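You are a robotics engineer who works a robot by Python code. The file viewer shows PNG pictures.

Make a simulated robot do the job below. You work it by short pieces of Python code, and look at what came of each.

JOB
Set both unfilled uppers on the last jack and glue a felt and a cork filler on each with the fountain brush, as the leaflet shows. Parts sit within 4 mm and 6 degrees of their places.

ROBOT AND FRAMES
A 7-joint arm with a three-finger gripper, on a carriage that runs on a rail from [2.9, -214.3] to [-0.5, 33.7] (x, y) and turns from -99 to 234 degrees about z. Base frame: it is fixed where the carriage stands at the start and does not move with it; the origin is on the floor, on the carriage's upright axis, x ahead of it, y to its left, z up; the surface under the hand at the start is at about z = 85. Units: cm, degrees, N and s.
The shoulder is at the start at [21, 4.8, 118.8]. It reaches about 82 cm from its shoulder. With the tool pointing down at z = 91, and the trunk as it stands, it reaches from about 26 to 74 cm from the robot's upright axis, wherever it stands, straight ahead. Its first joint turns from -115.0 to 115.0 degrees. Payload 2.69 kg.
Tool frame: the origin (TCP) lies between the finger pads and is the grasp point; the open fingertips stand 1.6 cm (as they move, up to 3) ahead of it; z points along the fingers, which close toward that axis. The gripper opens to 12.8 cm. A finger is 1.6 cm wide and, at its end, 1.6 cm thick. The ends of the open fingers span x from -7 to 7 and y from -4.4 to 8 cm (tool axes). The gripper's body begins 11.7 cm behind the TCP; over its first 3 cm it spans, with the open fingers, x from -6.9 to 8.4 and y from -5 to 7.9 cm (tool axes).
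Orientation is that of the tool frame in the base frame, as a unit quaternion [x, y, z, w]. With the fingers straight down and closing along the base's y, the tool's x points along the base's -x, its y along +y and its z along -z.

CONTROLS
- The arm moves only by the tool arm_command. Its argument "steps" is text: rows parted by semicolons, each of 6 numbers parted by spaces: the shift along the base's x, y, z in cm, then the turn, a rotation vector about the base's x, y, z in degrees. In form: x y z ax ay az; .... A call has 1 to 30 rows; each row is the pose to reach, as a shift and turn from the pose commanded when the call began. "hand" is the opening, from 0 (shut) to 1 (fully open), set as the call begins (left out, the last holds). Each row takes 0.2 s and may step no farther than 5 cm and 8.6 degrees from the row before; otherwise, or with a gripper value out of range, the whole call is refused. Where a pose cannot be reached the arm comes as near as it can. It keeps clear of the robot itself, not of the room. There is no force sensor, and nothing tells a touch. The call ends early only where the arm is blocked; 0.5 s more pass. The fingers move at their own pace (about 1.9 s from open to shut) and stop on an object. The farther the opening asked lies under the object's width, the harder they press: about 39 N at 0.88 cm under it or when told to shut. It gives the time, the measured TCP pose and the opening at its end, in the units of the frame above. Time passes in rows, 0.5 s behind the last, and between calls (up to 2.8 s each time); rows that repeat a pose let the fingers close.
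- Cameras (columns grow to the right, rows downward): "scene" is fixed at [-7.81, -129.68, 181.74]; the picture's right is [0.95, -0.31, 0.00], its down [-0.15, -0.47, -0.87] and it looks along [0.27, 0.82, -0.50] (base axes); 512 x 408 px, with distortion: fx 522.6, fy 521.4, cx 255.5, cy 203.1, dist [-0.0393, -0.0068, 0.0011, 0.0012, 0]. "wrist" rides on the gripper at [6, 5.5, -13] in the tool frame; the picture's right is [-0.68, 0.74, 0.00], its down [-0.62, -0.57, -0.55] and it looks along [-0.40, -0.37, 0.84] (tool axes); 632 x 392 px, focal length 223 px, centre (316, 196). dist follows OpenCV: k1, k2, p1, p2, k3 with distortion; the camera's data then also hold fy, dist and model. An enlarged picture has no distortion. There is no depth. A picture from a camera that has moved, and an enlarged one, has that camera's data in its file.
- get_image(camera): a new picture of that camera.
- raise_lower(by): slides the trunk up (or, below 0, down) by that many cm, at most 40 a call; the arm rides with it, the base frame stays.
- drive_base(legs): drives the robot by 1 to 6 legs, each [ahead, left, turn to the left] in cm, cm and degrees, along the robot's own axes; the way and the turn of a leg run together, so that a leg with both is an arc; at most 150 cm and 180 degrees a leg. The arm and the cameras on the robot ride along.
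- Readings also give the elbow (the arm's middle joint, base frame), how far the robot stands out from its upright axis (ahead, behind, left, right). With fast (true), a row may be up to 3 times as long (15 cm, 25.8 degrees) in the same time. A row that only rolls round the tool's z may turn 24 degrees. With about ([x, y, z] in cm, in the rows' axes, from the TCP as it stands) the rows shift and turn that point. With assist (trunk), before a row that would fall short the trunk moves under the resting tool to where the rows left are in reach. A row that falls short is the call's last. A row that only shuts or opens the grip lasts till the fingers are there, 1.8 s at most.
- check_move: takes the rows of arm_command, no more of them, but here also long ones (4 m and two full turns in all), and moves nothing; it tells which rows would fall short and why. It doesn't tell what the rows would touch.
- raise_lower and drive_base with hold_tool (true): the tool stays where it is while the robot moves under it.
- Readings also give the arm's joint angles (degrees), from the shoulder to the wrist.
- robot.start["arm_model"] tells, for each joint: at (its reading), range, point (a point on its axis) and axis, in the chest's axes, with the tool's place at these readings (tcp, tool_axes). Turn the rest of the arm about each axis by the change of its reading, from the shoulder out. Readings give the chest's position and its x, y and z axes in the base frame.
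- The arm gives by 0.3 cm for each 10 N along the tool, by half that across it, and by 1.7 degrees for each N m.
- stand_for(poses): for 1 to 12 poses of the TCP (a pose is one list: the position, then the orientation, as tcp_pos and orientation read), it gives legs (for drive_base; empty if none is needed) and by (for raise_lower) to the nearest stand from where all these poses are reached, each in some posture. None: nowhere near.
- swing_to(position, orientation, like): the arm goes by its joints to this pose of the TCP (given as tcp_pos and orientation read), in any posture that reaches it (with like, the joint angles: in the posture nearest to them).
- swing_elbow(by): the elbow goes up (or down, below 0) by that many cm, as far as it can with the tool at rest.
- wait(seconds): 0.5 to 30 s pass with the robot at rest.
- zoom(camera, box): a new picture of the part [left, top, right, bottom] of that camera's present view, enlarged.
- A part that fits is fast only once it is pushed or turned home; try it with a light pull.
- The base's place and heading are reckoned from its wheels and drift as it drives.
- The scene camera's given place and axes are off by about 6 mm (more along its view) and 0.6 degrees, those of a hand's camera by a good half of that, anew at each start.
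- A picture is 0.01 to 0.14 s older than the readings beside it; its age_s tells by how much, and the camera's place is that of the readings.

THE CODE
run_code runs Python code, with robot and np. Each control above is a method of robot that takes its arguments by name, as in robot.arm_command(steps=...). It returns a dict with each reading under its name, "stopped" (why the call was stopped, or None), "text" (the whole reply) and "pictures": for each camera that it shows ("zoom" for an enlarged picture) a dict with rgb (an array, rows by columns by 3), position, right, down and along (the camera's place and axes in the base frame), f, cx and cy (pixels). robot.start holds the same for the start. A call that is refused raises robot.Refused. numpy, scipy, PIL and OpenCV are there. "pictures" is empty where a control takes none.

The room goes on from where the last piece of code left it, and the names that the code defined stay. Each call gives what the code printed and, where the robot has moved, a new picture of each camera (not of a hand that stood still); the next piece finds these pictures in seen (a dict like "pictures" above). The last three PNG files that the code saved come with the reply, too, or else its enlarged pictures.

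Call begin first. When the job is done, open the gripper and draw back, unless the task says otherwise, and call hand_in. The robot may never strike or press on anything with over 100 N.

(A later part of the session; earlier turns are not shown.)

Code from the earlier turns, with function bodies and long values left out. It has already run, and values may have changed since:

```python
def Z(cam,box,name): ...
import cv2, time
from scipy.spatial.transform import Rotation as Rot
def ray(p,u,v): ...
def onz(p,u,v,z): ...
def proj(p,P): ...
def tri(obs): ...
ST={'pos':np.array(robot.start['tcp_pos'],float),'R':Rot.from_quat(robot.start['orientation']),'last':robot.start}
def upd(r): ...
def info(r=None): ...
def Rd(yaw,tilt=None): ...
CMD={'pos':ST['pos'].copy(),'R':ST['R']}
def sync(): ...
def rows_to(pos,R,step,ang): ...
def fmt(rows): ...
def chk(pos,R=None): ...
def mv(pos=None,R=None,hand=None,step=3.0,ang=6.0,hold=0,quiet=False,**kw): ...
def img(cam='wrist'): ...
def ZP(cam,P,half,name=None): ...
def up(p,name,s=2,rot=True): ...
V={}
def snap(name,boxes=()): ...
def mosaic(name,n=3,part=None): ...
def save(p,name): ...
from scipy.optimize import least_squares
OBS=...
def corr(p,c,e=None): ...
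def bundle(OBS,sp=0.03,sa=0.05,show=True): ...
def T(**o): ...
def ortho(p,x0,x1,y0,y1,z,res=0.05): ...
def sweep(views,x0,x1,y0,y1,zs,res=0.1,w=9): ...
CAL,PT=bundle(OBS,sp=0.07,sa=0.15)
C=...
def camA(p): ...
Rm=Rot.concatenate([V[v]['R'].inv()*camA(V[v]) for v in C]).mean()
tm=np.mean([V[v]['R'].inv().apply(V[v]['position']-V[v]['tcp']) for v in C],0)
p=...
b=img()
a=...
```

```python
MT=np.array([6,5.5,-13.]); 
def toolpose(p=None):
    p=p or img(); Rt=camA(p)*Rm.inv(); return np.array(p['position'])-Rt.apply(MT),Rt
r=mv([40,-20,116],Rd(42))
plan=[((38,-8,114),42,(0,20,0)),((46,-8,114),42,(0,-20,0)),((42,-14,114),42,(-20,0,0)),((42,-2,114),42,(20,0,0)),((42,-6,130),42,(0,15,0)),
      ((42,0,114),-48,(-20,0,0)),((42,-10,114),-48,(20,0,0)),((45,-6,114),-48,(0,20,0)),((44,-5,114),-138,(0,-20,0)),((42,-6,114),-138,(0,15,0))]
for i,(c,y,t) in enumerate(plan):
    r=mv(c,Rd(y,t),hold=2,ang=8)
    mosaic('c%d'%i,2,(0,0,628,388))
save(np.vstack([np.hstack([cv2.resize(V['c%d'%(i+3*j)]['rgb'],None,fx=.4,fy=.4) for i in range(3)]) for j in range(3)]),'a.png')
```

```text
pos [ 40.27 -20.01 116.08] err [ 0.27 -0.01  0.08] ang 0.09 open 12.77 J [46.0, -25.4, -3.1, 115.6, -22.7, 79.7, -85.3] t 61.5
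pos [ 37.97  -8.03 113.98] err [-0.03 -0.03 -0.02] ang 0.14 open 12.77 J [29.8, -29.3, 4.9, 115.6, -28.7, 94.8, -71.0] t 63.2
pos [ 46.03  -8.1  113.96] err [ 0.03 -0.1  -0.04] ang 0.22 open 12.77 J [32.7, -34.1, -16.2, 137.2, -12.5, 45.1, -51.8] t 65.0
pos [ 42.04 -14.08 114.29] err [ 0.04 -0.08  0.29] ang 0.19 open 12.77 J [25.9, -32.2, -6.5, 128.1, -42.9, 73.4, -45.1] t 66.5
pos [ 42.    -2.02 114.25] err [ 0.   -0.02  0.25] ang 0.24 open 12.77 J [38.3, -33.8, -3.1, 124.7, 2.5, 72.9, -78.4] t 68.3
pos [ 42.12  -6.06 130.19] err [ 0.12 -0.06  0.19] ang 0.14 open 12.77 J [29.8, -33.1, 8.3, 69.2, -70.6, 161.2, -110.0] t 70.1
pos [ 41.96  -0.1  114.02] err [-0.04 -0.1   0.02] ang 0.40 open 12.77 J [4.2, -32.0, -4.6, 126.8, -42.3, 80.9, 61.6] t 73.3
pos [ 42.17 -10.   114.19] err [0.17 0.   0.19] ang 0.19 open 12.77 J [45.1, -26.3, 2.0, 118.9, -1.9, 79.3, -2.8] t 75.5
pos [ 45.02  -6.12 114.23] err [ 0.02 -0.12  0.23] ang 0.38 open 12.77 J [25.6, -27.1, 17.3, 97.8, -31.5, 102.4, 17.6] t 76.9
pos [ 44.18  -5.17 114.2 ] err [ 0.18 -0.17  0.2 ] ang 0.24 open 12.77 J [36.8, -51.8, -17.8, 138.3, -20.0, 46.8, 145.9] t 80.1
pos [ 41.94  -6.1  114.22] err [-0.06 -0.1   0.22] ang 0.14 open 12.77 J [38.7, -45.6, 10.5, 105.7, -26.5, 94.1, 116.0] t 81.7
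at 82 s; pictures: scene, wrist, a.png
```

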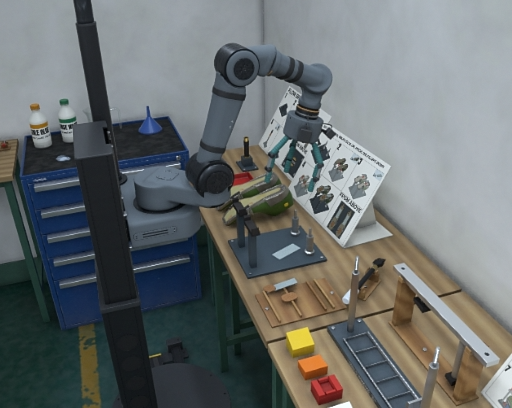

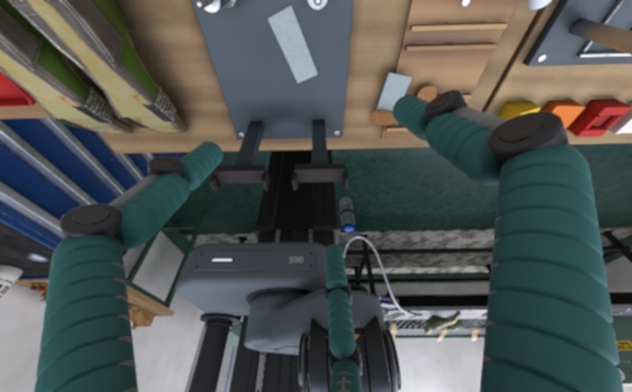

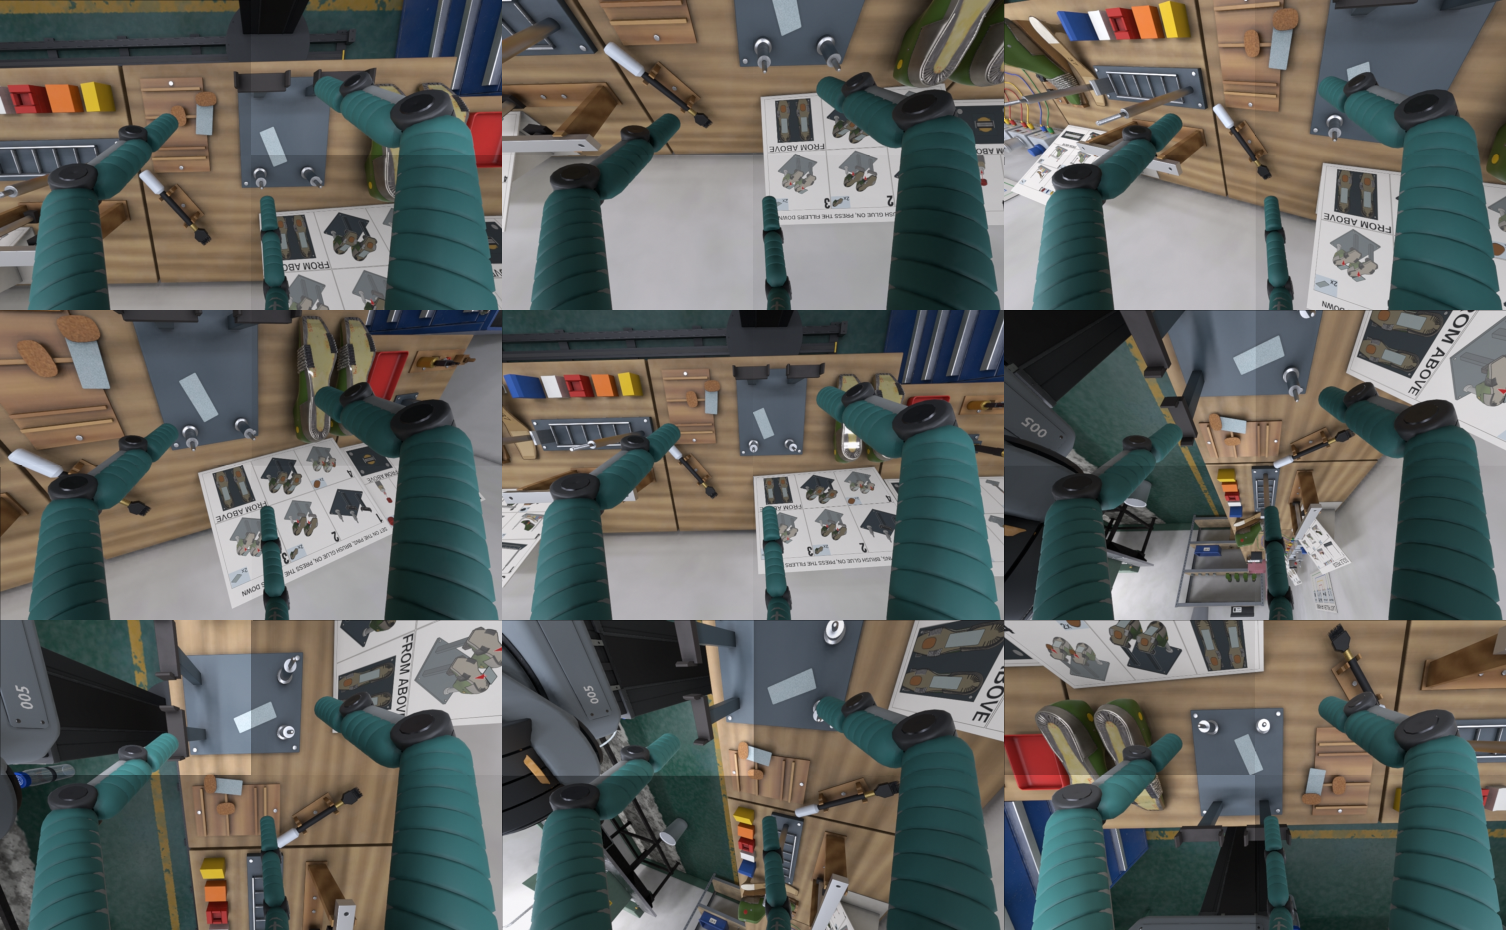

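```python
def patch(p,P,half,res):
    return ortho(p,P[0]-half,P[0]+half-1e-6,P[1]-half+1e-6,P[1]+half,P[2],res)
def inimg(p,P,m=12):
    u,v=proj(corr(p,CAL),P);H,W=p['rgb'].shape[:2];return m<u<W-m and m<v<H-m
def screw(p,P):
    if not inimg(p,P): return None
    res=0.04;h=1.2;im=patch(p,P,h,res).astype(float);n=im.shape[0]
    yy,xx=np.mgrid[:n,:im.shape[1]];rr=np.hypot(xx-h/res,yy-h/res)*res
    ring=(rr>0.85)&(rr<1.05);bg=np.median(im[ring],0)
    if np.percentile(np.linalg.norm(im[ring]-bg,axis=1),90)>28: return None
    d=np.linalg.norm(im-bg,axis=2)*(rr<0.95);m=(d>max(22,0.3*d.max())).astype(np.uint8)
    cs,_=cv2.findContours(m,cv2.RETR_EXTERNAL,cv2.CHAIN_APPROX_NONE)
    if not cs: return None
    c=cv2.convexHull(np.vstack(cs));M=cv2.moments(c)
    a=M['m00']*res*res
    if not 0.6<a<1.5: return None
    Q=np.array([P[0]-h+M['m10']/M['m00']*res,P[1]+h-M['m01']/M['m00']*res,P[2]])
    return tuple(proj(corr(p,CAL),Q))
def quad(p,corners,search=0.45):
    """refine a bright quadrilateral: edge points along each side -> lines -> pixel corners"""
    pc=corr(p,CAL);g=cv2.GaussianBlur(p['rgb'].astype(np.float32),(0,0),0.6);L=[];c0=np.mean(corners,0);err=[]
    for i in range(4):
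        a,b=np.array(corners[i]),np.array(corners[(i+1)%4]);t=(b-a)/np.linalg.norm(b-a);n=(a+b)/2-c0;n-=t*(n@t);n/=np.linalg.norm(n)
        s=np.arange(-search,search,0.01);pts=[]
        for f in np.linspace(.15,.85,15):
            uv=proj(pc,a+(b-a)*f+s[:,None]*n).astype(np.float32)
            pr=cv2.remap(g,uv[None,:,0],uv[None,:,1],cv2.INTER_LINEAR)[0][:,2]
            d=-np.convolve(np.gradient(pr),np.ones(7)/7,'same');k=d[4:-4].argmax()+4
            w=np.clip(d-0.5*d[k],0,None)*(abs(np.arange(len(d))-k)<15)
            pts.append((uv*w[:,None]).sum(0)/max(w.sum(),1e-9))
        pts=np.array(pts);m=pts.mean(0);nn=np.linalg.svd(pts-m)[2][1];L.append(np.r_[nn,-nn@m]);err.append(np.abs((pts-m)@nn).max())
    out=[]
    for i in range(4):
        x=np.cross(L[i-1],L[i]);out.append(tuple(x[:2]/x[2]))
    return out,max(err)
views=['j1','j2','j3','j4','u0','u1','r1','r2','r3']+['c%d'%i for i in range(10)]
for it in range(2):
    O2={}
    for n in ['S1','S2','S3','S4','RS1','RS2','CS']:
        O2[n]={v:s for v in views for s in [screw(V[v],PT[n])] if s is not None}
    for n in ['F1','F2','F3','F4']: O2[n]={}
    for v in views:
        cs=[PT[n] for n in ['F1','F2','F3','F4']]
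        if all(inimg(V[v],c) for c in cs):
            q,e=quad(V[v],cs)
            if e<0.9:
                for n,uv in zip(['F1','F2','F3','F4'],q): O2[n][v]=uv
    print({n:len(o) for n,o in O2.items()})
    O3=dict(OBS);O3.update({n:o for n,o in O2.items() if len(o)>1})
    CAL,PT=bundle(O3,sp=0.04,sa=0.06,show=it==1)
```

```text
{'S1': 10, 'S2': 6, 'S3': 3, 'S4': 3, 'RS1': 12, 'RS2': 2, 'CS': 6, 'F1': 13, 'F2': 13, 'F3': 13, 'F4': 13}
{'S1': 10, 'S2': 7, 'S3': 4, 'S4': 3, 'RS1': 13, 'RS2': 2, 'CS': 6, 'F1': 12, 'F2': 12, 'F3': 12, 'F4': 12}
cal [ 0.03 -0.11  0.54 -0.16  0.2   0.09] sd [0.05 0.07 0.06 0.08 0.06 0.07] rms px 0.44387223218974947
[[-0.   -0.01 -0.01 -0.01  0.01  0.  ]
 [-0.03 -0.02 -0.01 -0.02  0.05 -0.03]
 [-0.    0.02 -0.01  0.04  0.01  0.01]
 [ 0.02  0.02  0.02  0.03 -0.04 -0.  ]
 [ 0.01  0.01 -0.    0.02 -0.02 -0.  ]
 [ 0.01 -0.04  0.01 -0.06 -0.01  0.01]
 [-0.02  0.   -0.01  0.    0.04 -0.  ]
 [-0.02 -0.01 -0.   -0.01  0.03 -0.  ]
 [-0.   -0.   -0.   -0.01  0.01 -0.  ]
 [-0.   -0.01  0.   -0.01  0.    0.01]
 [-0.   -0.01  0.   -0.02  0.01  0.  ]
 [-0.   -0.01  0.01 -0.03 -0.   -0.04]
 [-0.02  0.01 -0.01  0.01  0.03 -0.  ]
 [ 0.01  0.    0.02  0.02 -0.02  0.  ]
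 [ 0.04  0.05 -0.02  0.07 -0.06  0.02]
 [ 0.01 -0.01  0.04 -0.02  0.01 -0.  ]
 [ 0.01 -0.04 -0.01 -0.06 -0.01 -0.02]
 [-0.02  0.    0.    0.    0.03 -0.01]
 [ 0.03  0.03 -0.02  0.08 -0.04  0.04]]
S1 [51.82 -9.85 86.36]
S2 [51.59  8.77 86.23]
S3 [ 28.45 -10.16  86.35]
S4 [28.18  8.48 86.39]
pinR [49.13 -6.41 95.44]
pinL [48.95  5.24 95.59]
F1 [39.08 -6.46 86.19]
F2 [37.73 -3.19 86.19]
F3 [46.17  0.34 86.2 ]
F4 [47.53 -3.   86.2 ]
C1 [ 53.   -10.9   86.14]
C2 [52.75  9.92 85.95]
RS1 [ 47.62 -25.81  85.91]
RS2 [ 28.1  -26.12  86.05]
CS [ 57.97 -26.48  85.89]
f2_a [ 39.51 -17.46  87.12]
f2_b [ 39.12 -20.86  88.02]
rail1n [ 29.26 -19.62  86.39]
rail1f [ 29.45 -32.61  86.45]
rail2f [ 35.47 -32.51  86.58]
rail3n [ 42.55 -19.43  86.71]
rail3f [ 42.78 -32.37  86.64]
rail4n [ 44.95 -19.4   86.71]
rail4f [ 45.13 -32.31  86.72]
c1 [ 48.69 -18.84  85.65]
c2 [ 26.84 -19.16  85.57]
c3 [ 27.04 -33.03  85.69]
k1 [ 31.45 -18.46  86.07]
k2 [ 35.11 -24.78  86.63]
at 82 s; pictures: none, as the robot has not moved
```

```python
def tipz(op):
    R=op/2+0.8; L=7.3; return 3.0-(L-np.sqrt(L*L-(R-2.9)**2))
def hv(op): return float(np.clip((op+0.05)/12.88,0,1))
def fingers(pos,R,op):
    r=op/2+0.8
    return np.array([pos+R.apply([r*np.cos(a),r*np.sin(a),tipz(op)]) for a in np.radians([90,-30,210])])
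Fc=np.mean([PT[n] for n in ['F1','F2','F3','F4']],0); d=(PT['F4']-PT['F1']+PT['F3']-PT['F2'])/2; ang=np.degrees(np.arctan2(d[1],d[0]))
print(Fc,ang,np.linalg.norm(d),np.linalg.norm(PT['F2']-PT['F1']+PT['F3']-PT['F4'])/2)
Rg=Rd(ang-180); G=Fc-Rg.apply([0,0.87,0]); print(G,fingers(G,Rg,7))
r=mv([G[0],G[1],112],Rg,hand=hv(7.0))
chk([G[0],G[1],88.5])
r=mv([G[0],G[1],100])
print(r['text'])
```

```text
[42.63 -3.08 86.19] 22.51052914843933 9.140804294990845 3.57138039128521
[42.29 -2.27 86.19] [[43.94 -6.25 83.33]
 [44.91  1.14 83.33]
 [38.03 -1.71 83.33]]
pos [ 42.37  -2.31 112.08] err [ 0.08 -0.04  0.08] ang 0.50 open 6.95 J [34.7, -50.5, -1.9, 124.1, -18.4, 67.5, 155.0] t 83.2
every row is in reach
pos [ 42.4   -2.16 100.13] err [0.11 0.11 0.13] ang 0.29 open 6.95 J [36.9, -53.6, 15.9, 137.6, -7.4, 30.4, 166.3] t 85.2
time_s: 85.2
tcp_pos: [42.4, -2.16, 100.13]
orientation: [0.981, 0.194, 0.001, -0.002]
opening: 6.95
joint angles: [36.9, -53.6, 15.9, 137.6, -7.4, 30.4, 166.3]
elbow: [29.04, -6.4, 147.38]
joints allow a turn about the tool's z of: [10.0, -340.0]
trunk travel left (down, up): [-82.5, 16.5]
robot x, y, heading: [0.02, -0.18, 0.0]
stands out: [52.5, 21.9, 54.9, 235.4]
chest position: [-0.01, 0.02, 120.68]
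chest axes: [[1.0, 0.0, -0.0002], [0.0, 1.0, 0.0], [0.0002, 0.0, 1.0]]
at 85 s; pictures: scene, wrist
```

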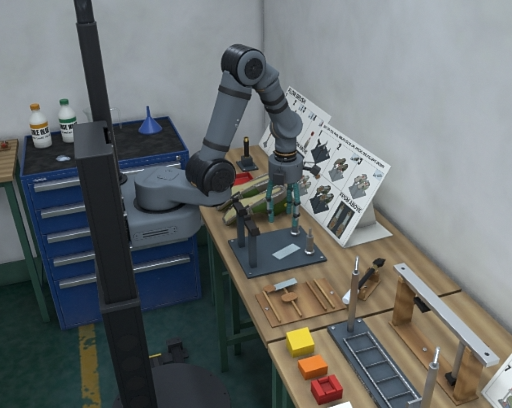

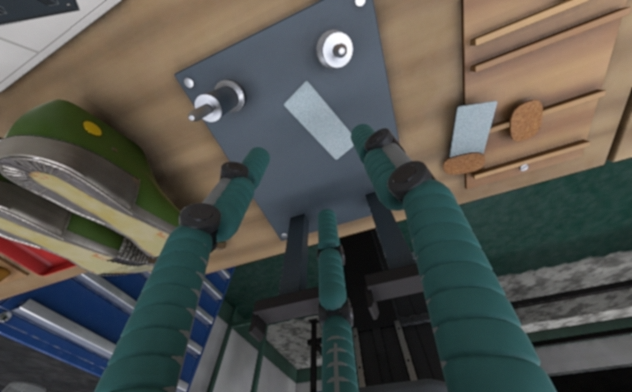

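```python
def rep(tag=''):
    t,Rt=toolpose(); e=t-CMD['pos']
    print(tag,'cmd',CMD['pos'],'is',t,'err',e,'rot',(Rt*CMD['R'].inv()).as_rotvec(degrees=True),'open',ST['last']['opening']); return t,Rt
def draw(p,pts,color=(255,0,0),closed=True,im=None):
    im=p['rgb'].copy() if im is None else im
    uv=proj(corr(p,CAL),np.array(pts)); cv2.polylines(im,[np.round(uv*16).astype(np.int32)],closed,color,1,cv2.LINE_AA,4); return im
def circ(c,r,R=None,n=24):
    a=np.linspace(0,2*np.pi,n,endpoint=False);P=np.c_[r*np.cos(a),r*np.sin(a),0*a]
    return np.array(c)+(P if R is None else R.apply(P))
def near(name,s=4,part=(215,70,445,280)):
    p=mosaic(name,s,part); t,Rt=toolpose(p if False else V[name+'_lo']); p['t']=t;p['Rt']=Rt;p['op']=ST['last']['opening']; return p
def fdraw(p,im=None):
    for f in fingers(p['t'],p['Rt'],p['op']): im=draw(p,circ(f,0.8,p['Rt']),(255,255,0),im=im)
    return im
r=mv([G[0],G[1],94],step=2); r=mv([G[0],G[1],90],step=1,hold=1); rep()
p=near('g1'); im=fdraw(p); im=draw(p,[PT[n] for n in ['F1','F2','F3','F4']],im=im); save(im,'a.png')
ZP('scene',[43,-3,90],42,'b.png');
```

```text
pos [42.15 -2.16 94.07] err [-0.14  0.11  0.07] ang 0.36 open 6.95 J [37.4, -54.5, 28.5, 140.3, -2.5, 12.7, 170.9] t 86.4
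pos [42.25 -2.22 90.2 ] err [-0.04  0.05  0.2 ] ang 0.36 open 6.95 J [37.8, -55.0, 38.8, 139.6, 2.8, 1.6, 171.2] t 87.8
 cmd [42.29 -2.27 90.  ] is [42.25 -2.09 90.26] err [-0.04  0.18  0.26] rot [ 0.07 -0.27 -0.2 ] open 6.95
at 88 s; pictures: scene, wrist, a.png, b.png
```

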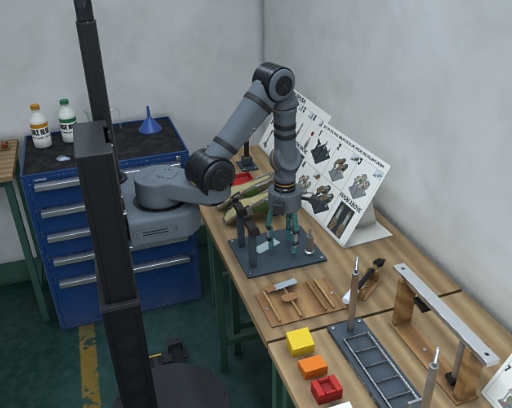

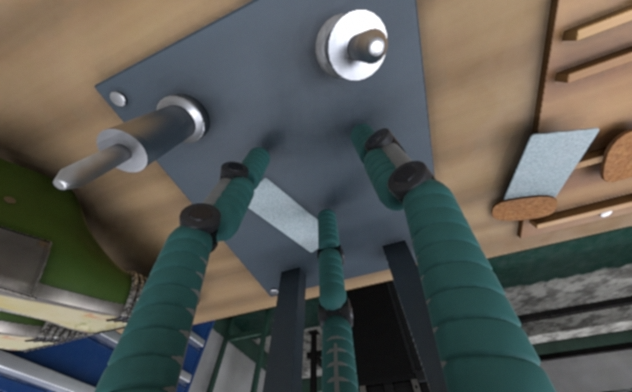

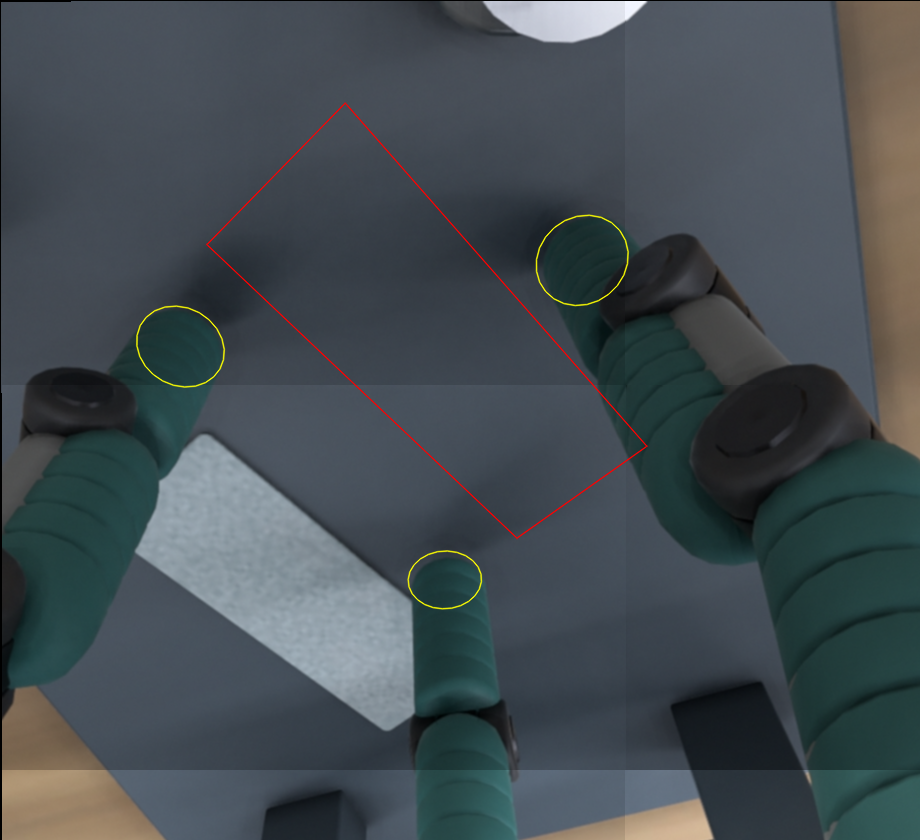

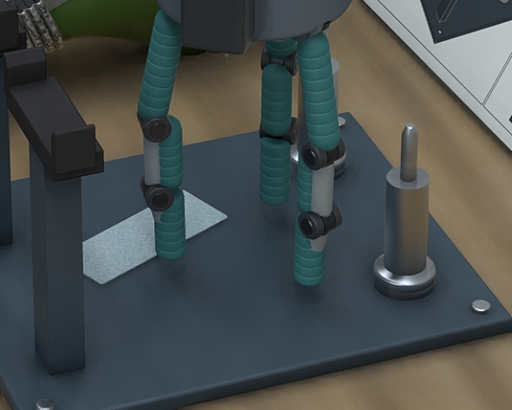

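```python
pc=corr(V['g1'],CAL)
for uv in [(204,431),(135,552),(387,733)]: print(onz(pc,*uv,86.2))
r=mv([G[0],G[1],101],step=2,hold=1)
p=mosaic('g2',3,(150,40,480,280)); save(p,'a.png')
robot.wait(seconds=2)
p=mosaic('g3',3,(150,40,480,280)); save(p,'b.png')
ZP('scene',[40,-12,88],55,'c.png');
```

```text
[42.65  2.2  86.2 ]
[40.37  5.14 86.2 ]
[32.8   1.83 86.2 ]
pos [ 42.34  -2.51 101.25] err [ 0.05 -0.24  0.25] ang 0.36 open 6.95 J [34.3, -49.3, 14.0, 138.8, -7.7, 31.3, 164.4] t 89.7
at 92 s; pictures: scene, wrist, a.png, b.png, c.png
```

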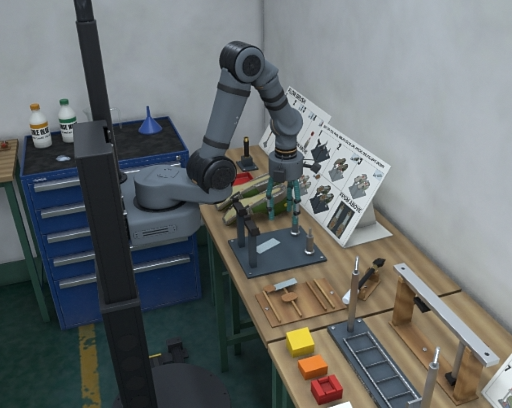

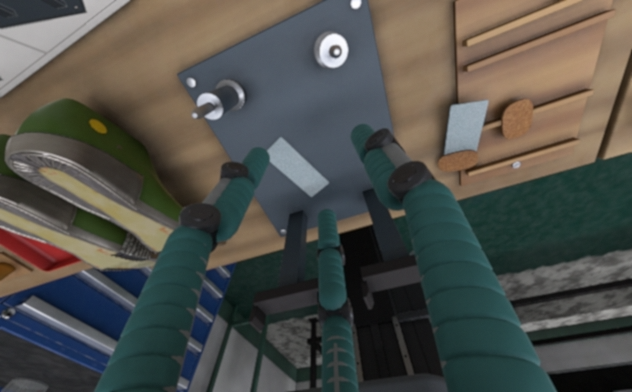

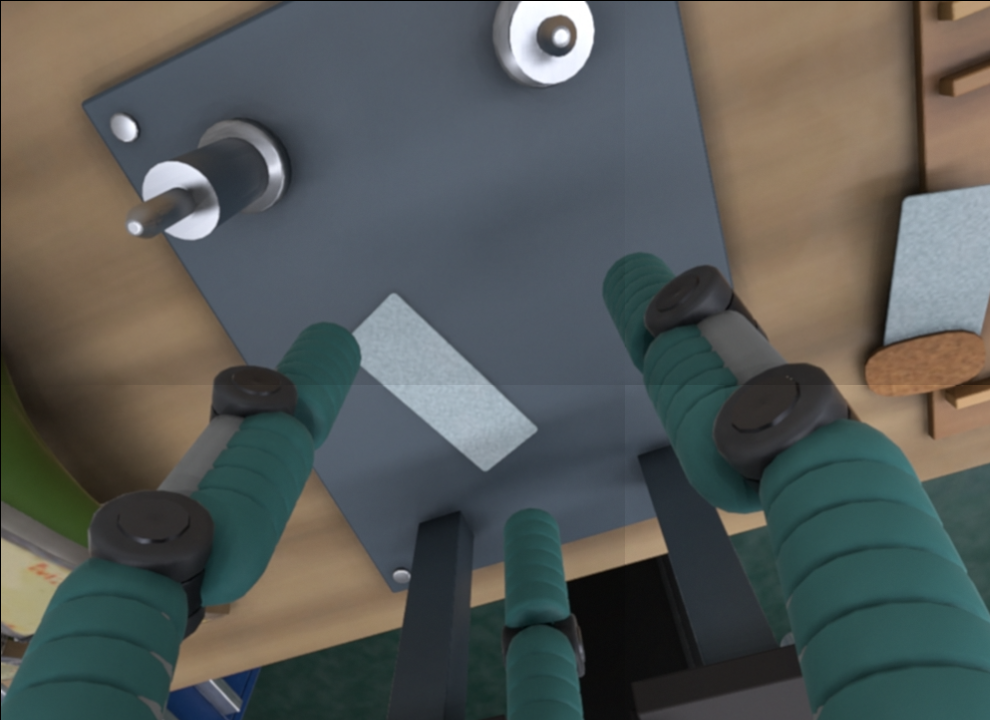

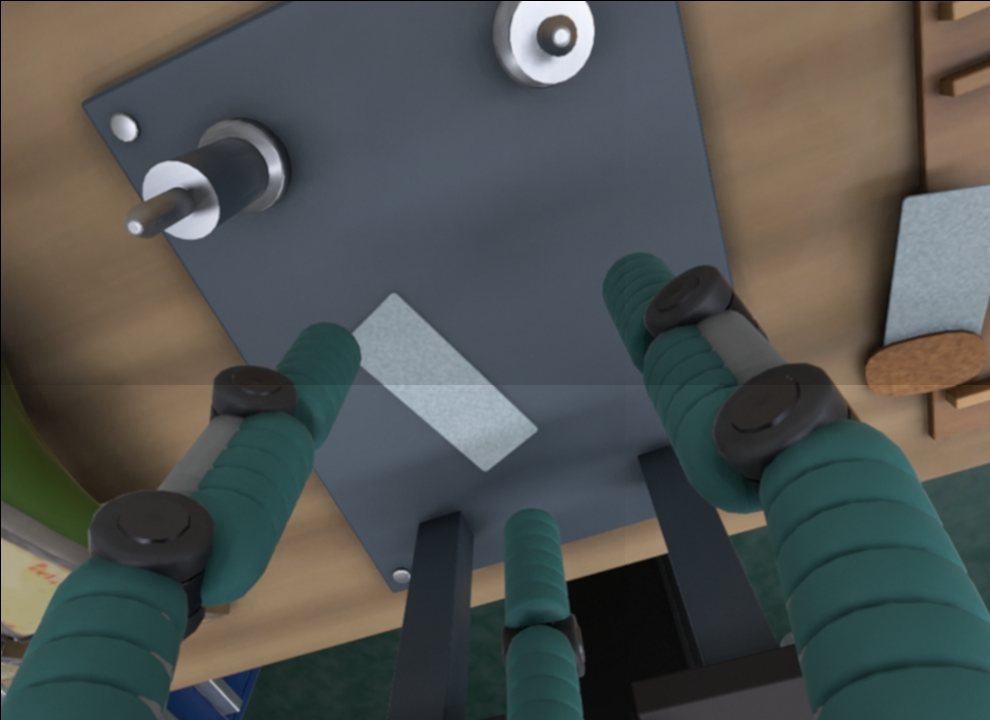

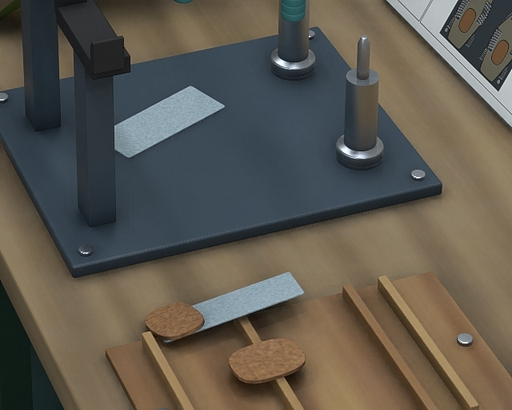

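```python
pc=corr(V['g3'],CAL)
cs=[onz(pc,*uv,86.2) for uv in [(539,429),(486,472),(349,336),(394,291)]];print(cs)
def crop(v,P,h=110,s=3):
    p=V[v];u,w=proj(corr(p,CAL),P);u=int(u);w=int(w);a=np.pad(p['rgb'],((300,300),(300,300),(0,0)))[w+300-h:w+300+h,u+300-h:u+300+h]
    a=np.clip(255*(a/255.)**0.6,0,255).astype(np.uint8)
    print(v,'origin',u-h,w-h);return cv2.resize(a,None,fx=s,fy=s,interpolation=cv2.INTER_CUBIC)
save(np.hstack([crop('j2',[30,-6.7,101],110,3),crop('j3',[30,-6.7,101],110,3)]),'a.png')
p=Z('scene',[225,190,275,240],'b.png')
```

```text
[array([34.27, -1.49, 86.2 ]), array([32.85,  1.72, 86.2 ]), array([41.53,  4.8 , 86.2 ]), array([42.67,  2.11, 86.2 ])]
j2 origin 283 341
j3 origin 645 526
at 92 s; pictures: a.png, b.png
```

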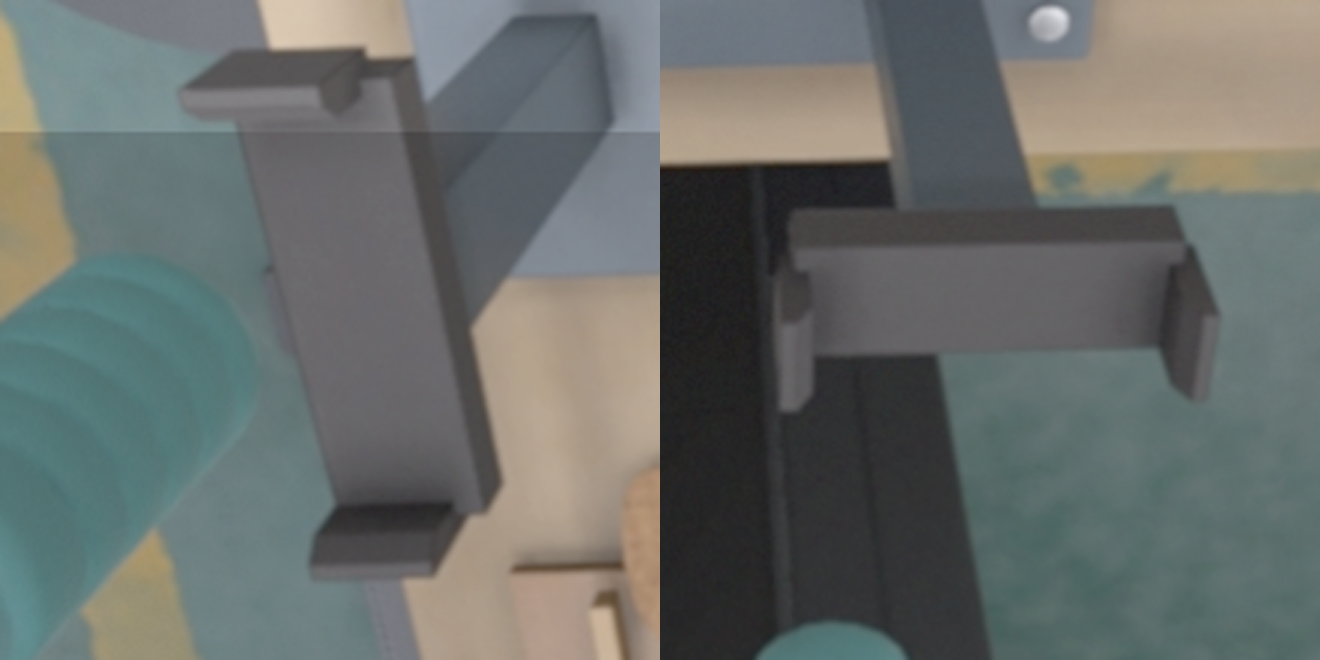

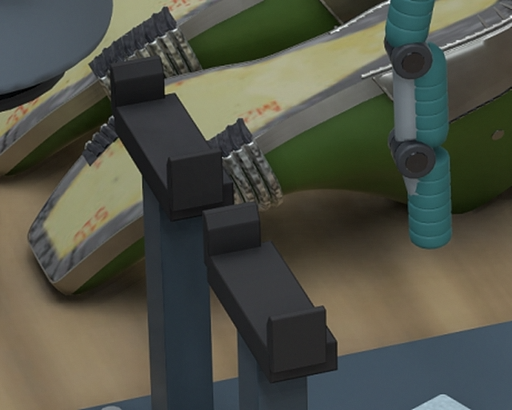

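```python
def c2(x,y): return (283+x/3,341+y/3)
def c3(x,y): return (645+(x-660)/3,526+y/3)
for n,a,b in [('plat top +x,+y',(392,76),(790,248)),('plat top +x,-y',(483,513),(1183,243)),('plat bot +x,+y',(413,60),(789,209)),('plat bot +x,-y',(501,483),(1174,206)),
              ('lug in top -x',(181,96),(780,410)),('lug in top +x',(322,92),(779,322)),('lug out top -x',(311,578),(1208,399)),('lug out top +x',(435,576),(1219,316)),('plat -x -y',(336,504),(1163,348))]:
    print(n,*T(j2=c2(*a),j3=c3(*b)))
print('shoulder L',*T(j1=(770,327),j2=(794,136),j3=(526,238),j4=(525,366),g3=(181,200)))
print('shoulder R',*T(j1=(543,331),j2=(776,384),j3=(756,231),j4=(494,111),g3=(547,35)))
print('tip L',*T(j1=(778,342),j4=(516,383),j2=(807,137),j3=(516,247),g3=(135,228)))
print('tip R',*T(j1=(535,347),j4=(480,107),j2=(785,402),j3=(765,238),g3=(561,37)))
```

```text
plat top +x,+y [ 31.58  -2.95 100.47] [0.01 0.01]
plat top +x,-y [ 31.6  -10.14 100.45] [0.01 0.01]
plat bot +x,+y [31.5  -3.03 99.12] [0.04 0.04]
plat bot +x,-y [ 31.55 -10.23  99.14] [0.03 0.03]
lug in top -x [ 29.18  -2.73 102.2 ] [0.01 0.01]
lug in top +x [ 31.16  -2.7  102.17] [0.03 0.03]
lug out top -x [ 29.04 -10.62 101.79] [0.03 0.03]
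lug out top +x [ 31.17 -10.47 102.07] [0.03 0.03]
plat -x -y [ 29.08 -10.07 100.28] [0.06 0.06]
shoulder L [49.    5.32 92.27] [0.02 0.03 0.06 0.04 0.04]
shoulder R [49.16 -6.4  92.17] [0.04 0.04 0.05 0.02 0.07]
tip L [48.95  5.24 95.61] [0.03 0.03 0.02 0.03 0.02]
tip R [49.14 -6.43 95.35] [0.05 0.03 0.03 0.03 0.04]
at 92 s; pictures: none, as the robot has not moved
```

```python
Fc=np.array([37.76,1.915,86.2]); ang=23.2; Rg=Rd(ang-180); G=Fc+Rg.apply([0.5,-0.87,0]); print(G)
def feltpts(c,ang,L=9.14,W=3.55):
    R=Rot.from_euler('z',ang,degrees=True); return np.array(c)+R.apply([[-L/2,-W/2,0],[-L/2,W/2,0],[L/2,W/2,0],[L/2,-W/2,0]])
r=mv([G[0]+2,G[1],101],Rg,step=2); r=mv([G[0],G[1],100],Rg,step=1)
chk([G[0],G[1],88.5])
r=mv([G[0],G[1],94],step=1.5,hold=1); rep()
p=near('g1'); im=fdraw(p); im=draw(p,feltpts(Fc,ang),im=im); save(im,'a.png')
ZP('scene',[38,2,96],52,'b.png');
```

```text
[37.88  2.91 86.2 ]
pos [ 39.92   2.87 101.22] err [ 0.04 -0.04  0.22] ang 0.42 open 6.95 J [21.2, -45.1, 9.5, 146.2, -7.0, 27.9, 174.0] t 92.8
!! time_s: 93.3
tcp_pos: [39.44, 2.72, 100.91]
orientation: [0.979, 0.203, -0.002, -0.003]
opening: 6.95
joint angles: [21.5, -45.6, 9.6, 147.1, -5.9, 26.9, 173.0]
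elbow: [28.15, -2.52, 148.89]
out of reach, approached as far as the arm can: row 2 (row 2: joint 4, 7 at its end (1 is at the shoulder); short by 0.9 cm and 1.0 degrees)
joints allow a turn about the tool's z of: [0.0, -350.0]
trunk travel left (down, up): [-82.9, 16.1]
robot x, y, heading: [0.02, -0.18, 0.0]
stands out: [49.7, 21.8, 54.9, 235.4]
chest position: [-0.13, 0.0, 121.16]
chest axes: [[1.0, 0.0, 0.0001], [0.0, 1.0, 0.0001], [-0.0001, -0.0001, 1.0]] [ 1.56 -0.19  0.91] 0.4724701969565747
every row is in reach
pos [37.95  2.99 94.03] err [0.07 0.08 0.03] ang 0.82 open 6.95 J [31.9, -61.7, 28.2, 147.7, 15.1, 4.8, 168.8] t 95.0
 cmd [37.88  2.91 94.  ] is [37.96  3.15 93.88] err [ 0.08  0.24 -0.12] rot [ 0.61  0.28 -0.05] open 6.95
at 95 s; pictures: scene, wrist, a.png, b.png
```

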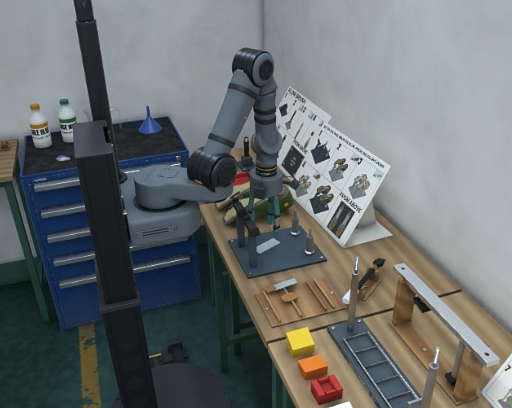

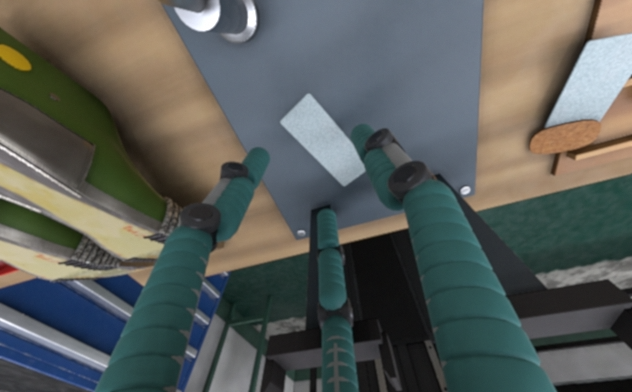

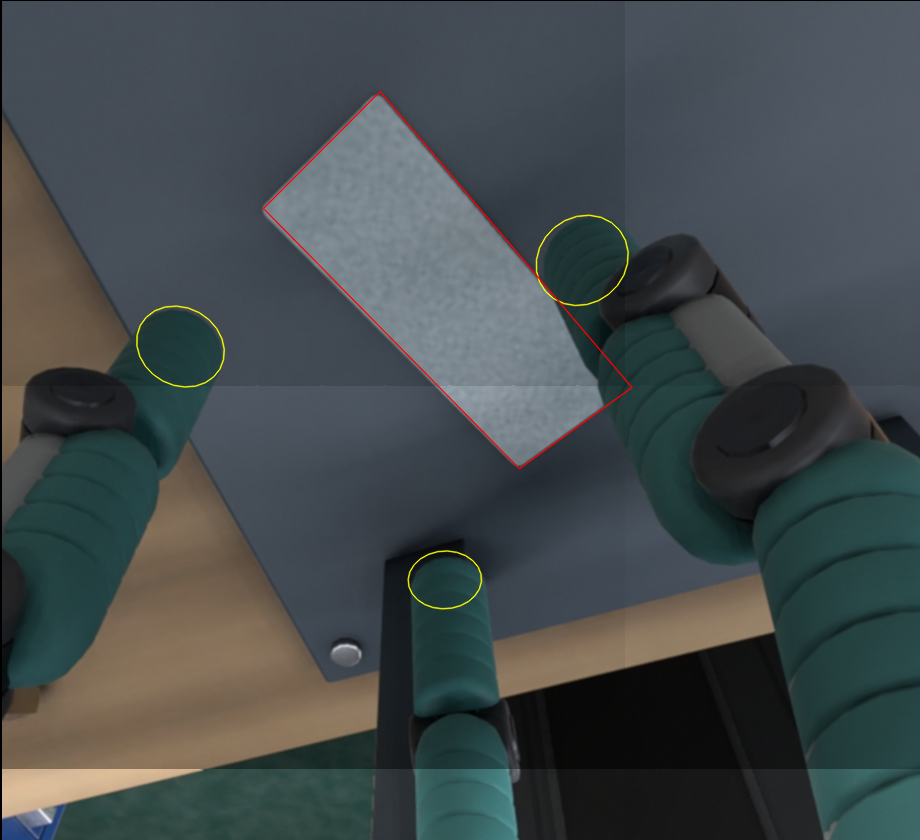

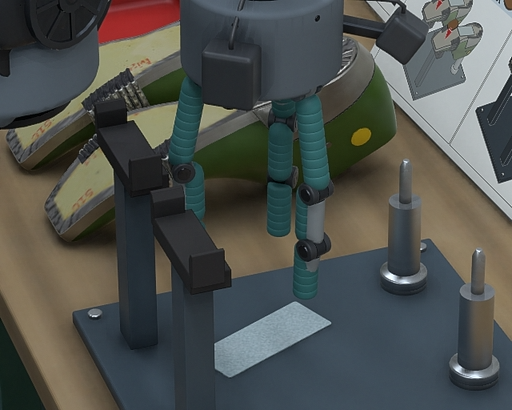

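```python
_mv=mv
def mv(*a,**k):
    r=_mv(*a,**k)
    if r['stopped'] or 'out of reach' in r['text'] or np.linalg.norm(ST['pos']-CMD['pos'])>1.5: 
        print(r['text']); raise RuntimeError('move fell short')
    return r
SZ=robot.zoom(camera='scene',box=[220,160,340,290])['pictures']['zoom']
im=SZ['rgb'].copy()
for n in ['S1','S2','S3','S4','pinR','pinL']:
    u,v=proj(SZ,PT[n]); print(n,u,v); cv2.drawMarker(im,(int(u),int(v)),(255,0,0),cv2.MARKER_CROSS,5)
save(cv2.resize(im,None,fx=2,fy=2,interpolation=cv2.INTER_CUBIC),'a.png')
SZ2=robot.zoom(camera='scene',box=[225,160,310,228])['pictures']['zoom']; up(SZ2,'b.png',2,False)
TP1=toolpose()
```

```text
S1 379.9397841473107 305.2300755346619
S2 307.63721479794685 210.41921924906674
S3 155.09283826843966 351.6040675108501
S4 99.71647468212623 247.69955413107442
pinR 345.8267177630659 214.42310543949782
pinL 300.09176824365767 155.58880006145733
at 95 s; pictures: a.png, b.png
```

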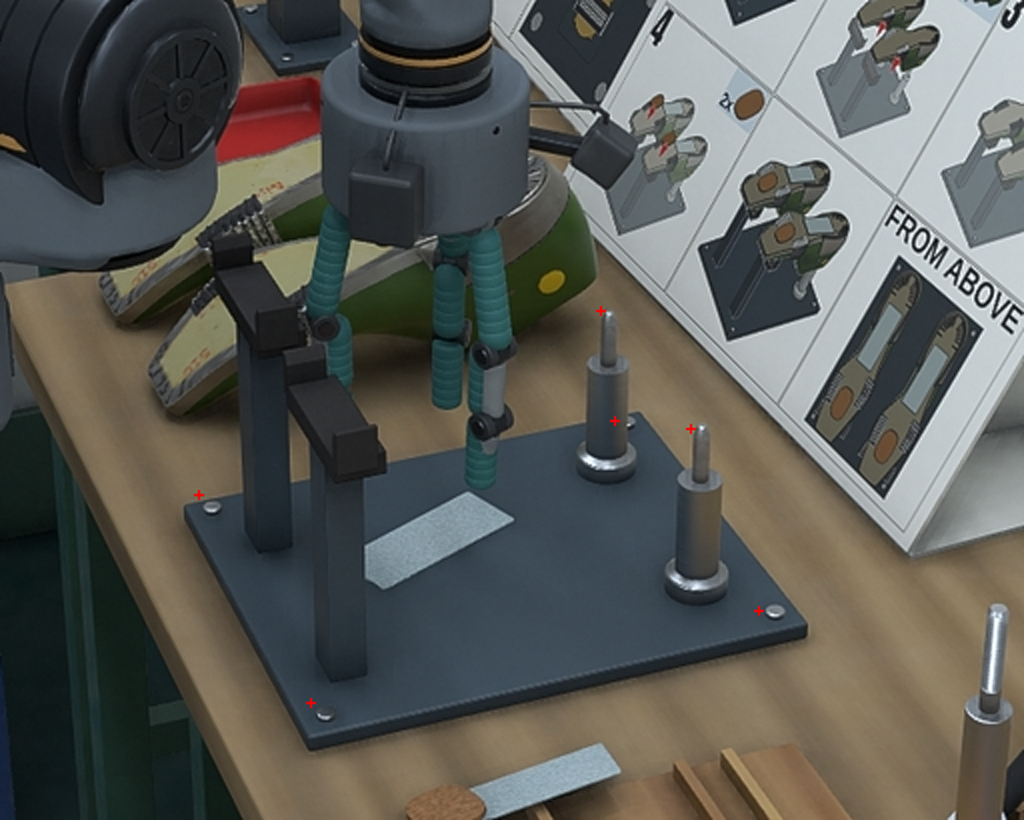

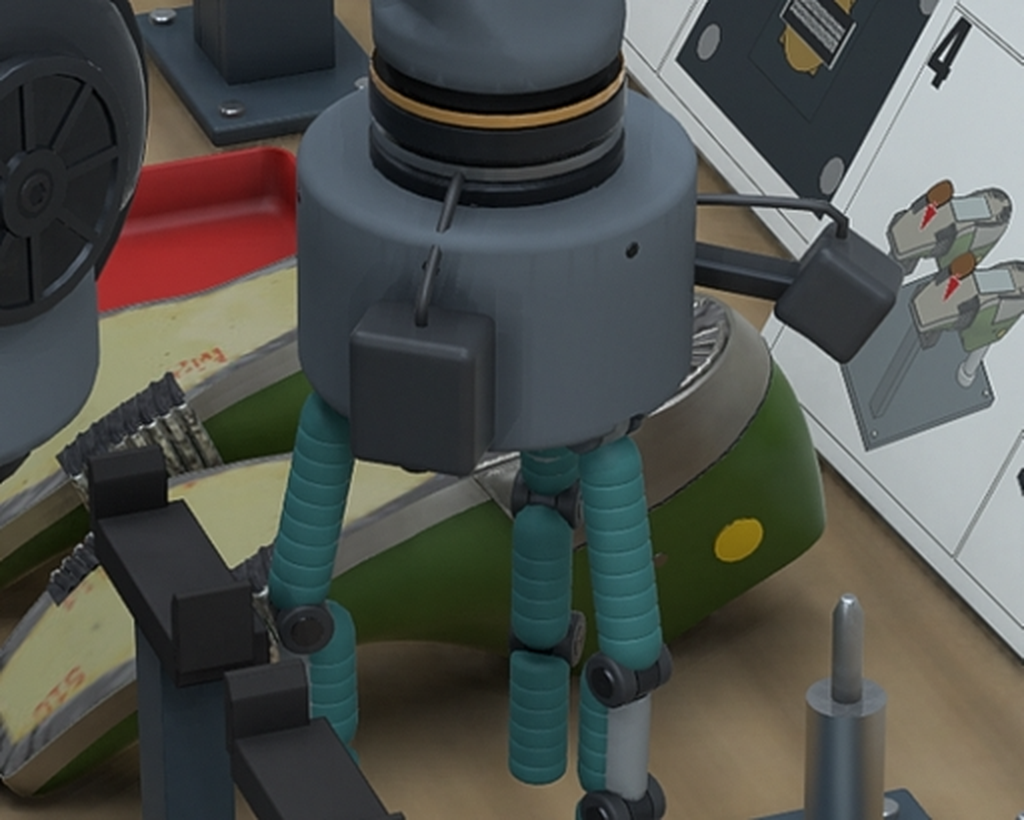

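```python
SOBS=[(SZ,PT['S1'],(775,611)),(SZ,PT['S3'],(325,713)),(SZ,PT['S4'],(212,508)),(SZ,[49.14,-6.42,95.5],(702,427)),(SZ,[48.96,5.25,95.5],(609,312)),(SZ,[53.0,-10.9,86.0],(807,625)),
      (SZ,[49.15,-6.41,92.2],(700,480)),(SZ,[48.98,5.28,92.2],(608,364)),(SZ,PT['f2_a'],(601,743)),(SZ,PT['f2_b'],(620,772)),(SZ,[31.6,-10.14,100.45],(386,451)),(SZ,[42.67,2.11,86.2],(515,519)),(SZ,[34.27,-1.49,86.2],(383,588))]
def sres(c): return np.r_[np.concatenate([proj(corr(p,c),P)-(np.array(uv)+.5)/2+.5 for p,P,uv in SOBS]),c[:3]/[.6,.6,1.0],c[3:]/.6]
s=least_squares(sres,np.zeros(6));SCAL=s.x;print(SCAL,s.fun)
for z in (92,90.5,89.5):
    r=mv([G[0],G[1]-0.1,z],step=0.7,quiet=True); rep(str(r['joint angles']))
p=near('g1'); im=fdraw(p); im=draw(p,feltpts(Fc,ang),im=im); save(im,'a.png')
ZP('scene',[38,2,94],52,'b.png');
```

```text
[ 0.16 -0.58  0.8  -0.11 -0.16  1.16] [ 0.2  -0.63  0.14 -0.28 -0.93 -1.64  0.7   0.44 -0.03  0.51 -0.5  -1.14  0.62  2.26 -0.07  1.67  0.08 -0.95  0.87 -0.39 -1.14 -0.78  0.03  0.03
  0.01  0.93  0.27 -0.97  0.8  -0.19 -0.27  1.93]
[36.6, -68.4, 33.8, 145.0, 18.9, 1.5, 168.8] cmd [37.88  2.81 92.  ] is [37.9   3.05 91.9 ] err [ 0.02  0.24 -0.1 ] rot [ 0.05 -0.06 -0.02] open 6.95
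[42.6, -75.9, 37.8, 141.0, 21.1, 1.5, 168.0] cmd [37.88  2.81 90.5 ] is [37.72  2.97 90.53] err [-0.15  0.16  0.03] rot [-0.02  0.05 -0.04] open 6.95
[45.6, -79.2, 40.5, 138.6, 22.0, 1.3, 167.6] cmd [37.88  2.81 89.5 ] is [37.71  3.02 89.6 ] err [-0.17  0.21  0.1 ] rot [-0.04  0.11 -0.08] open 6.95
at 99 s; pictures: scene, wrist, a.png, b.png
```

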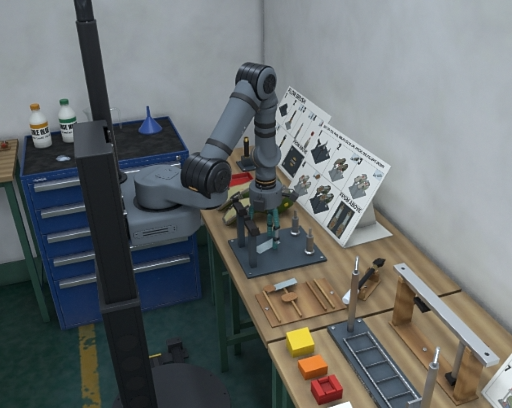

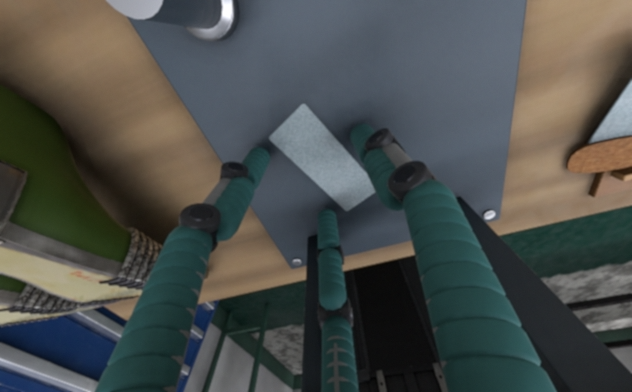

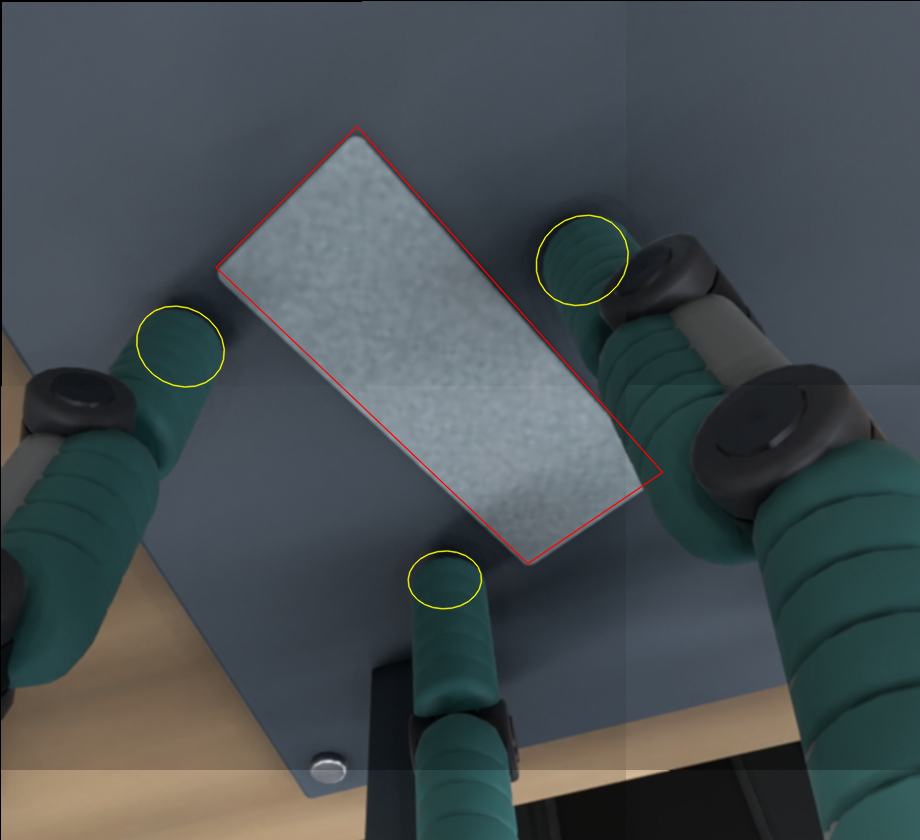

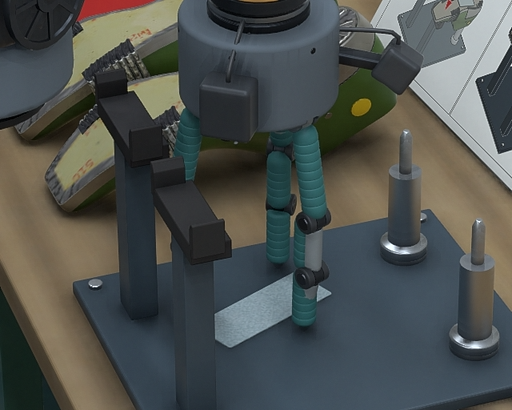

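```python
r=mv([G[0]+0.05,G[1]-0.15,89.3],hand=hv(6.3),hold=2,quiet=True); rep()
for z in np.arange(89.15,88.3,-0.15):
    r=mv([G[0]+0.05,G[1]-0.15,z],quiet=True); t,_=rep()
    if t[2]-z>0.33: break
```

```text
cmd [37.93  2.76 89.3 ] is [37.88  2.81 89.42] err [-0.05  0.05  0.12] rot [-0.1   0.11 -0.03] open 6.22
 cmd [37.93  2.76 89.15] is [37.81  2.81 89.23] err [-0.12  0.05  0.08] rot [ 0.08 -0.07 -0.06] open 6.22
 cmd [37.93  2.76 89.  ] is [37.86  2.89 89.19] err [-0.07  0.12  0.19] rot [ 0.03  0.05 -0.01] open 6.22
 cmd [37.93  2.76 88.85] is [37.81  2.86 88.86] err [-0.12  0.1   0.01] rot [-0.06 -0.21 -0.04] open 6.27
 cmd [37.93  2.76 88.7 ] is [37.83  2.95 88.96] err [-0.09  0.19  0.26] rot [-0.27 -0.42  0.05] open 6.27
 cmd [37.93  2.76 88.55] is [37.83  2.95 88.96] err [-0.1   0.18  0.41] rot [-0.28 -0.4   0.05] open 6.27
at 102 s; pictures: scene, wrist
```

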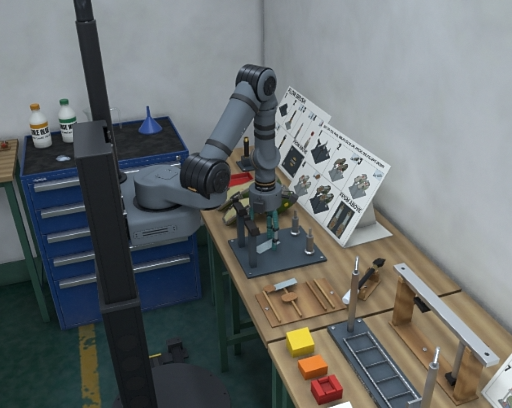

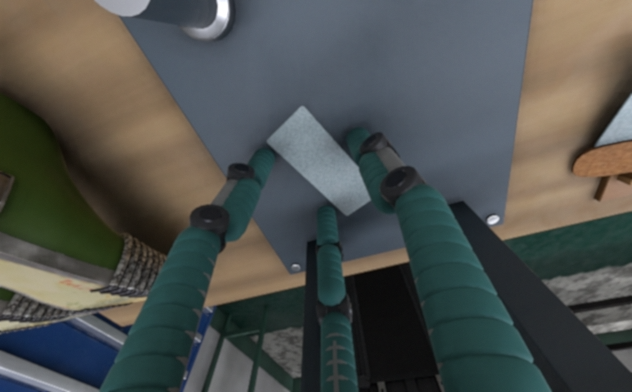

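```python
r=mv([G[0]+0.05,G[1]-0.15,88.8],quiet=True); rep()
r=mv(hand=hv(4.8),hold=3,quiet=True); rep()
p=near('g1'); im1=fdraw(p)
r=mv([G[0]+0.05,G[1]-0.15,90.3],step=0.4,quiet=True); rep()
p=near('g2'); im2=fdraw(p); save(np.hstack([im1[50:650,100:750],im2[50:650,100:750]]),'a.png')
ZP('scene',[38,2,88],30,'b.png');
```

```text
cmd [37.93  2.76 88.8 ] is [37.83  2.95 88.96] err [-0.1   0.19  0.16] rot [-0.27 -0.4   0.05] open 6.27
 cmd [37.93  2.76 88.8 ] is [37.75  2.69 88.92] err [-0.18 -0.08  0.12] rot [-0.28 -0.28 -0.1 ] open 5.31
 cmd [37.93  2.76 90.3 ] is [37.87  2.87 90.3 ] err [-0.06  0.11  0.  ] rot [-0.08  0.08 -0.35] open 5.31
at 105 s; pictures: scene, wrist, a.png, b.png
```

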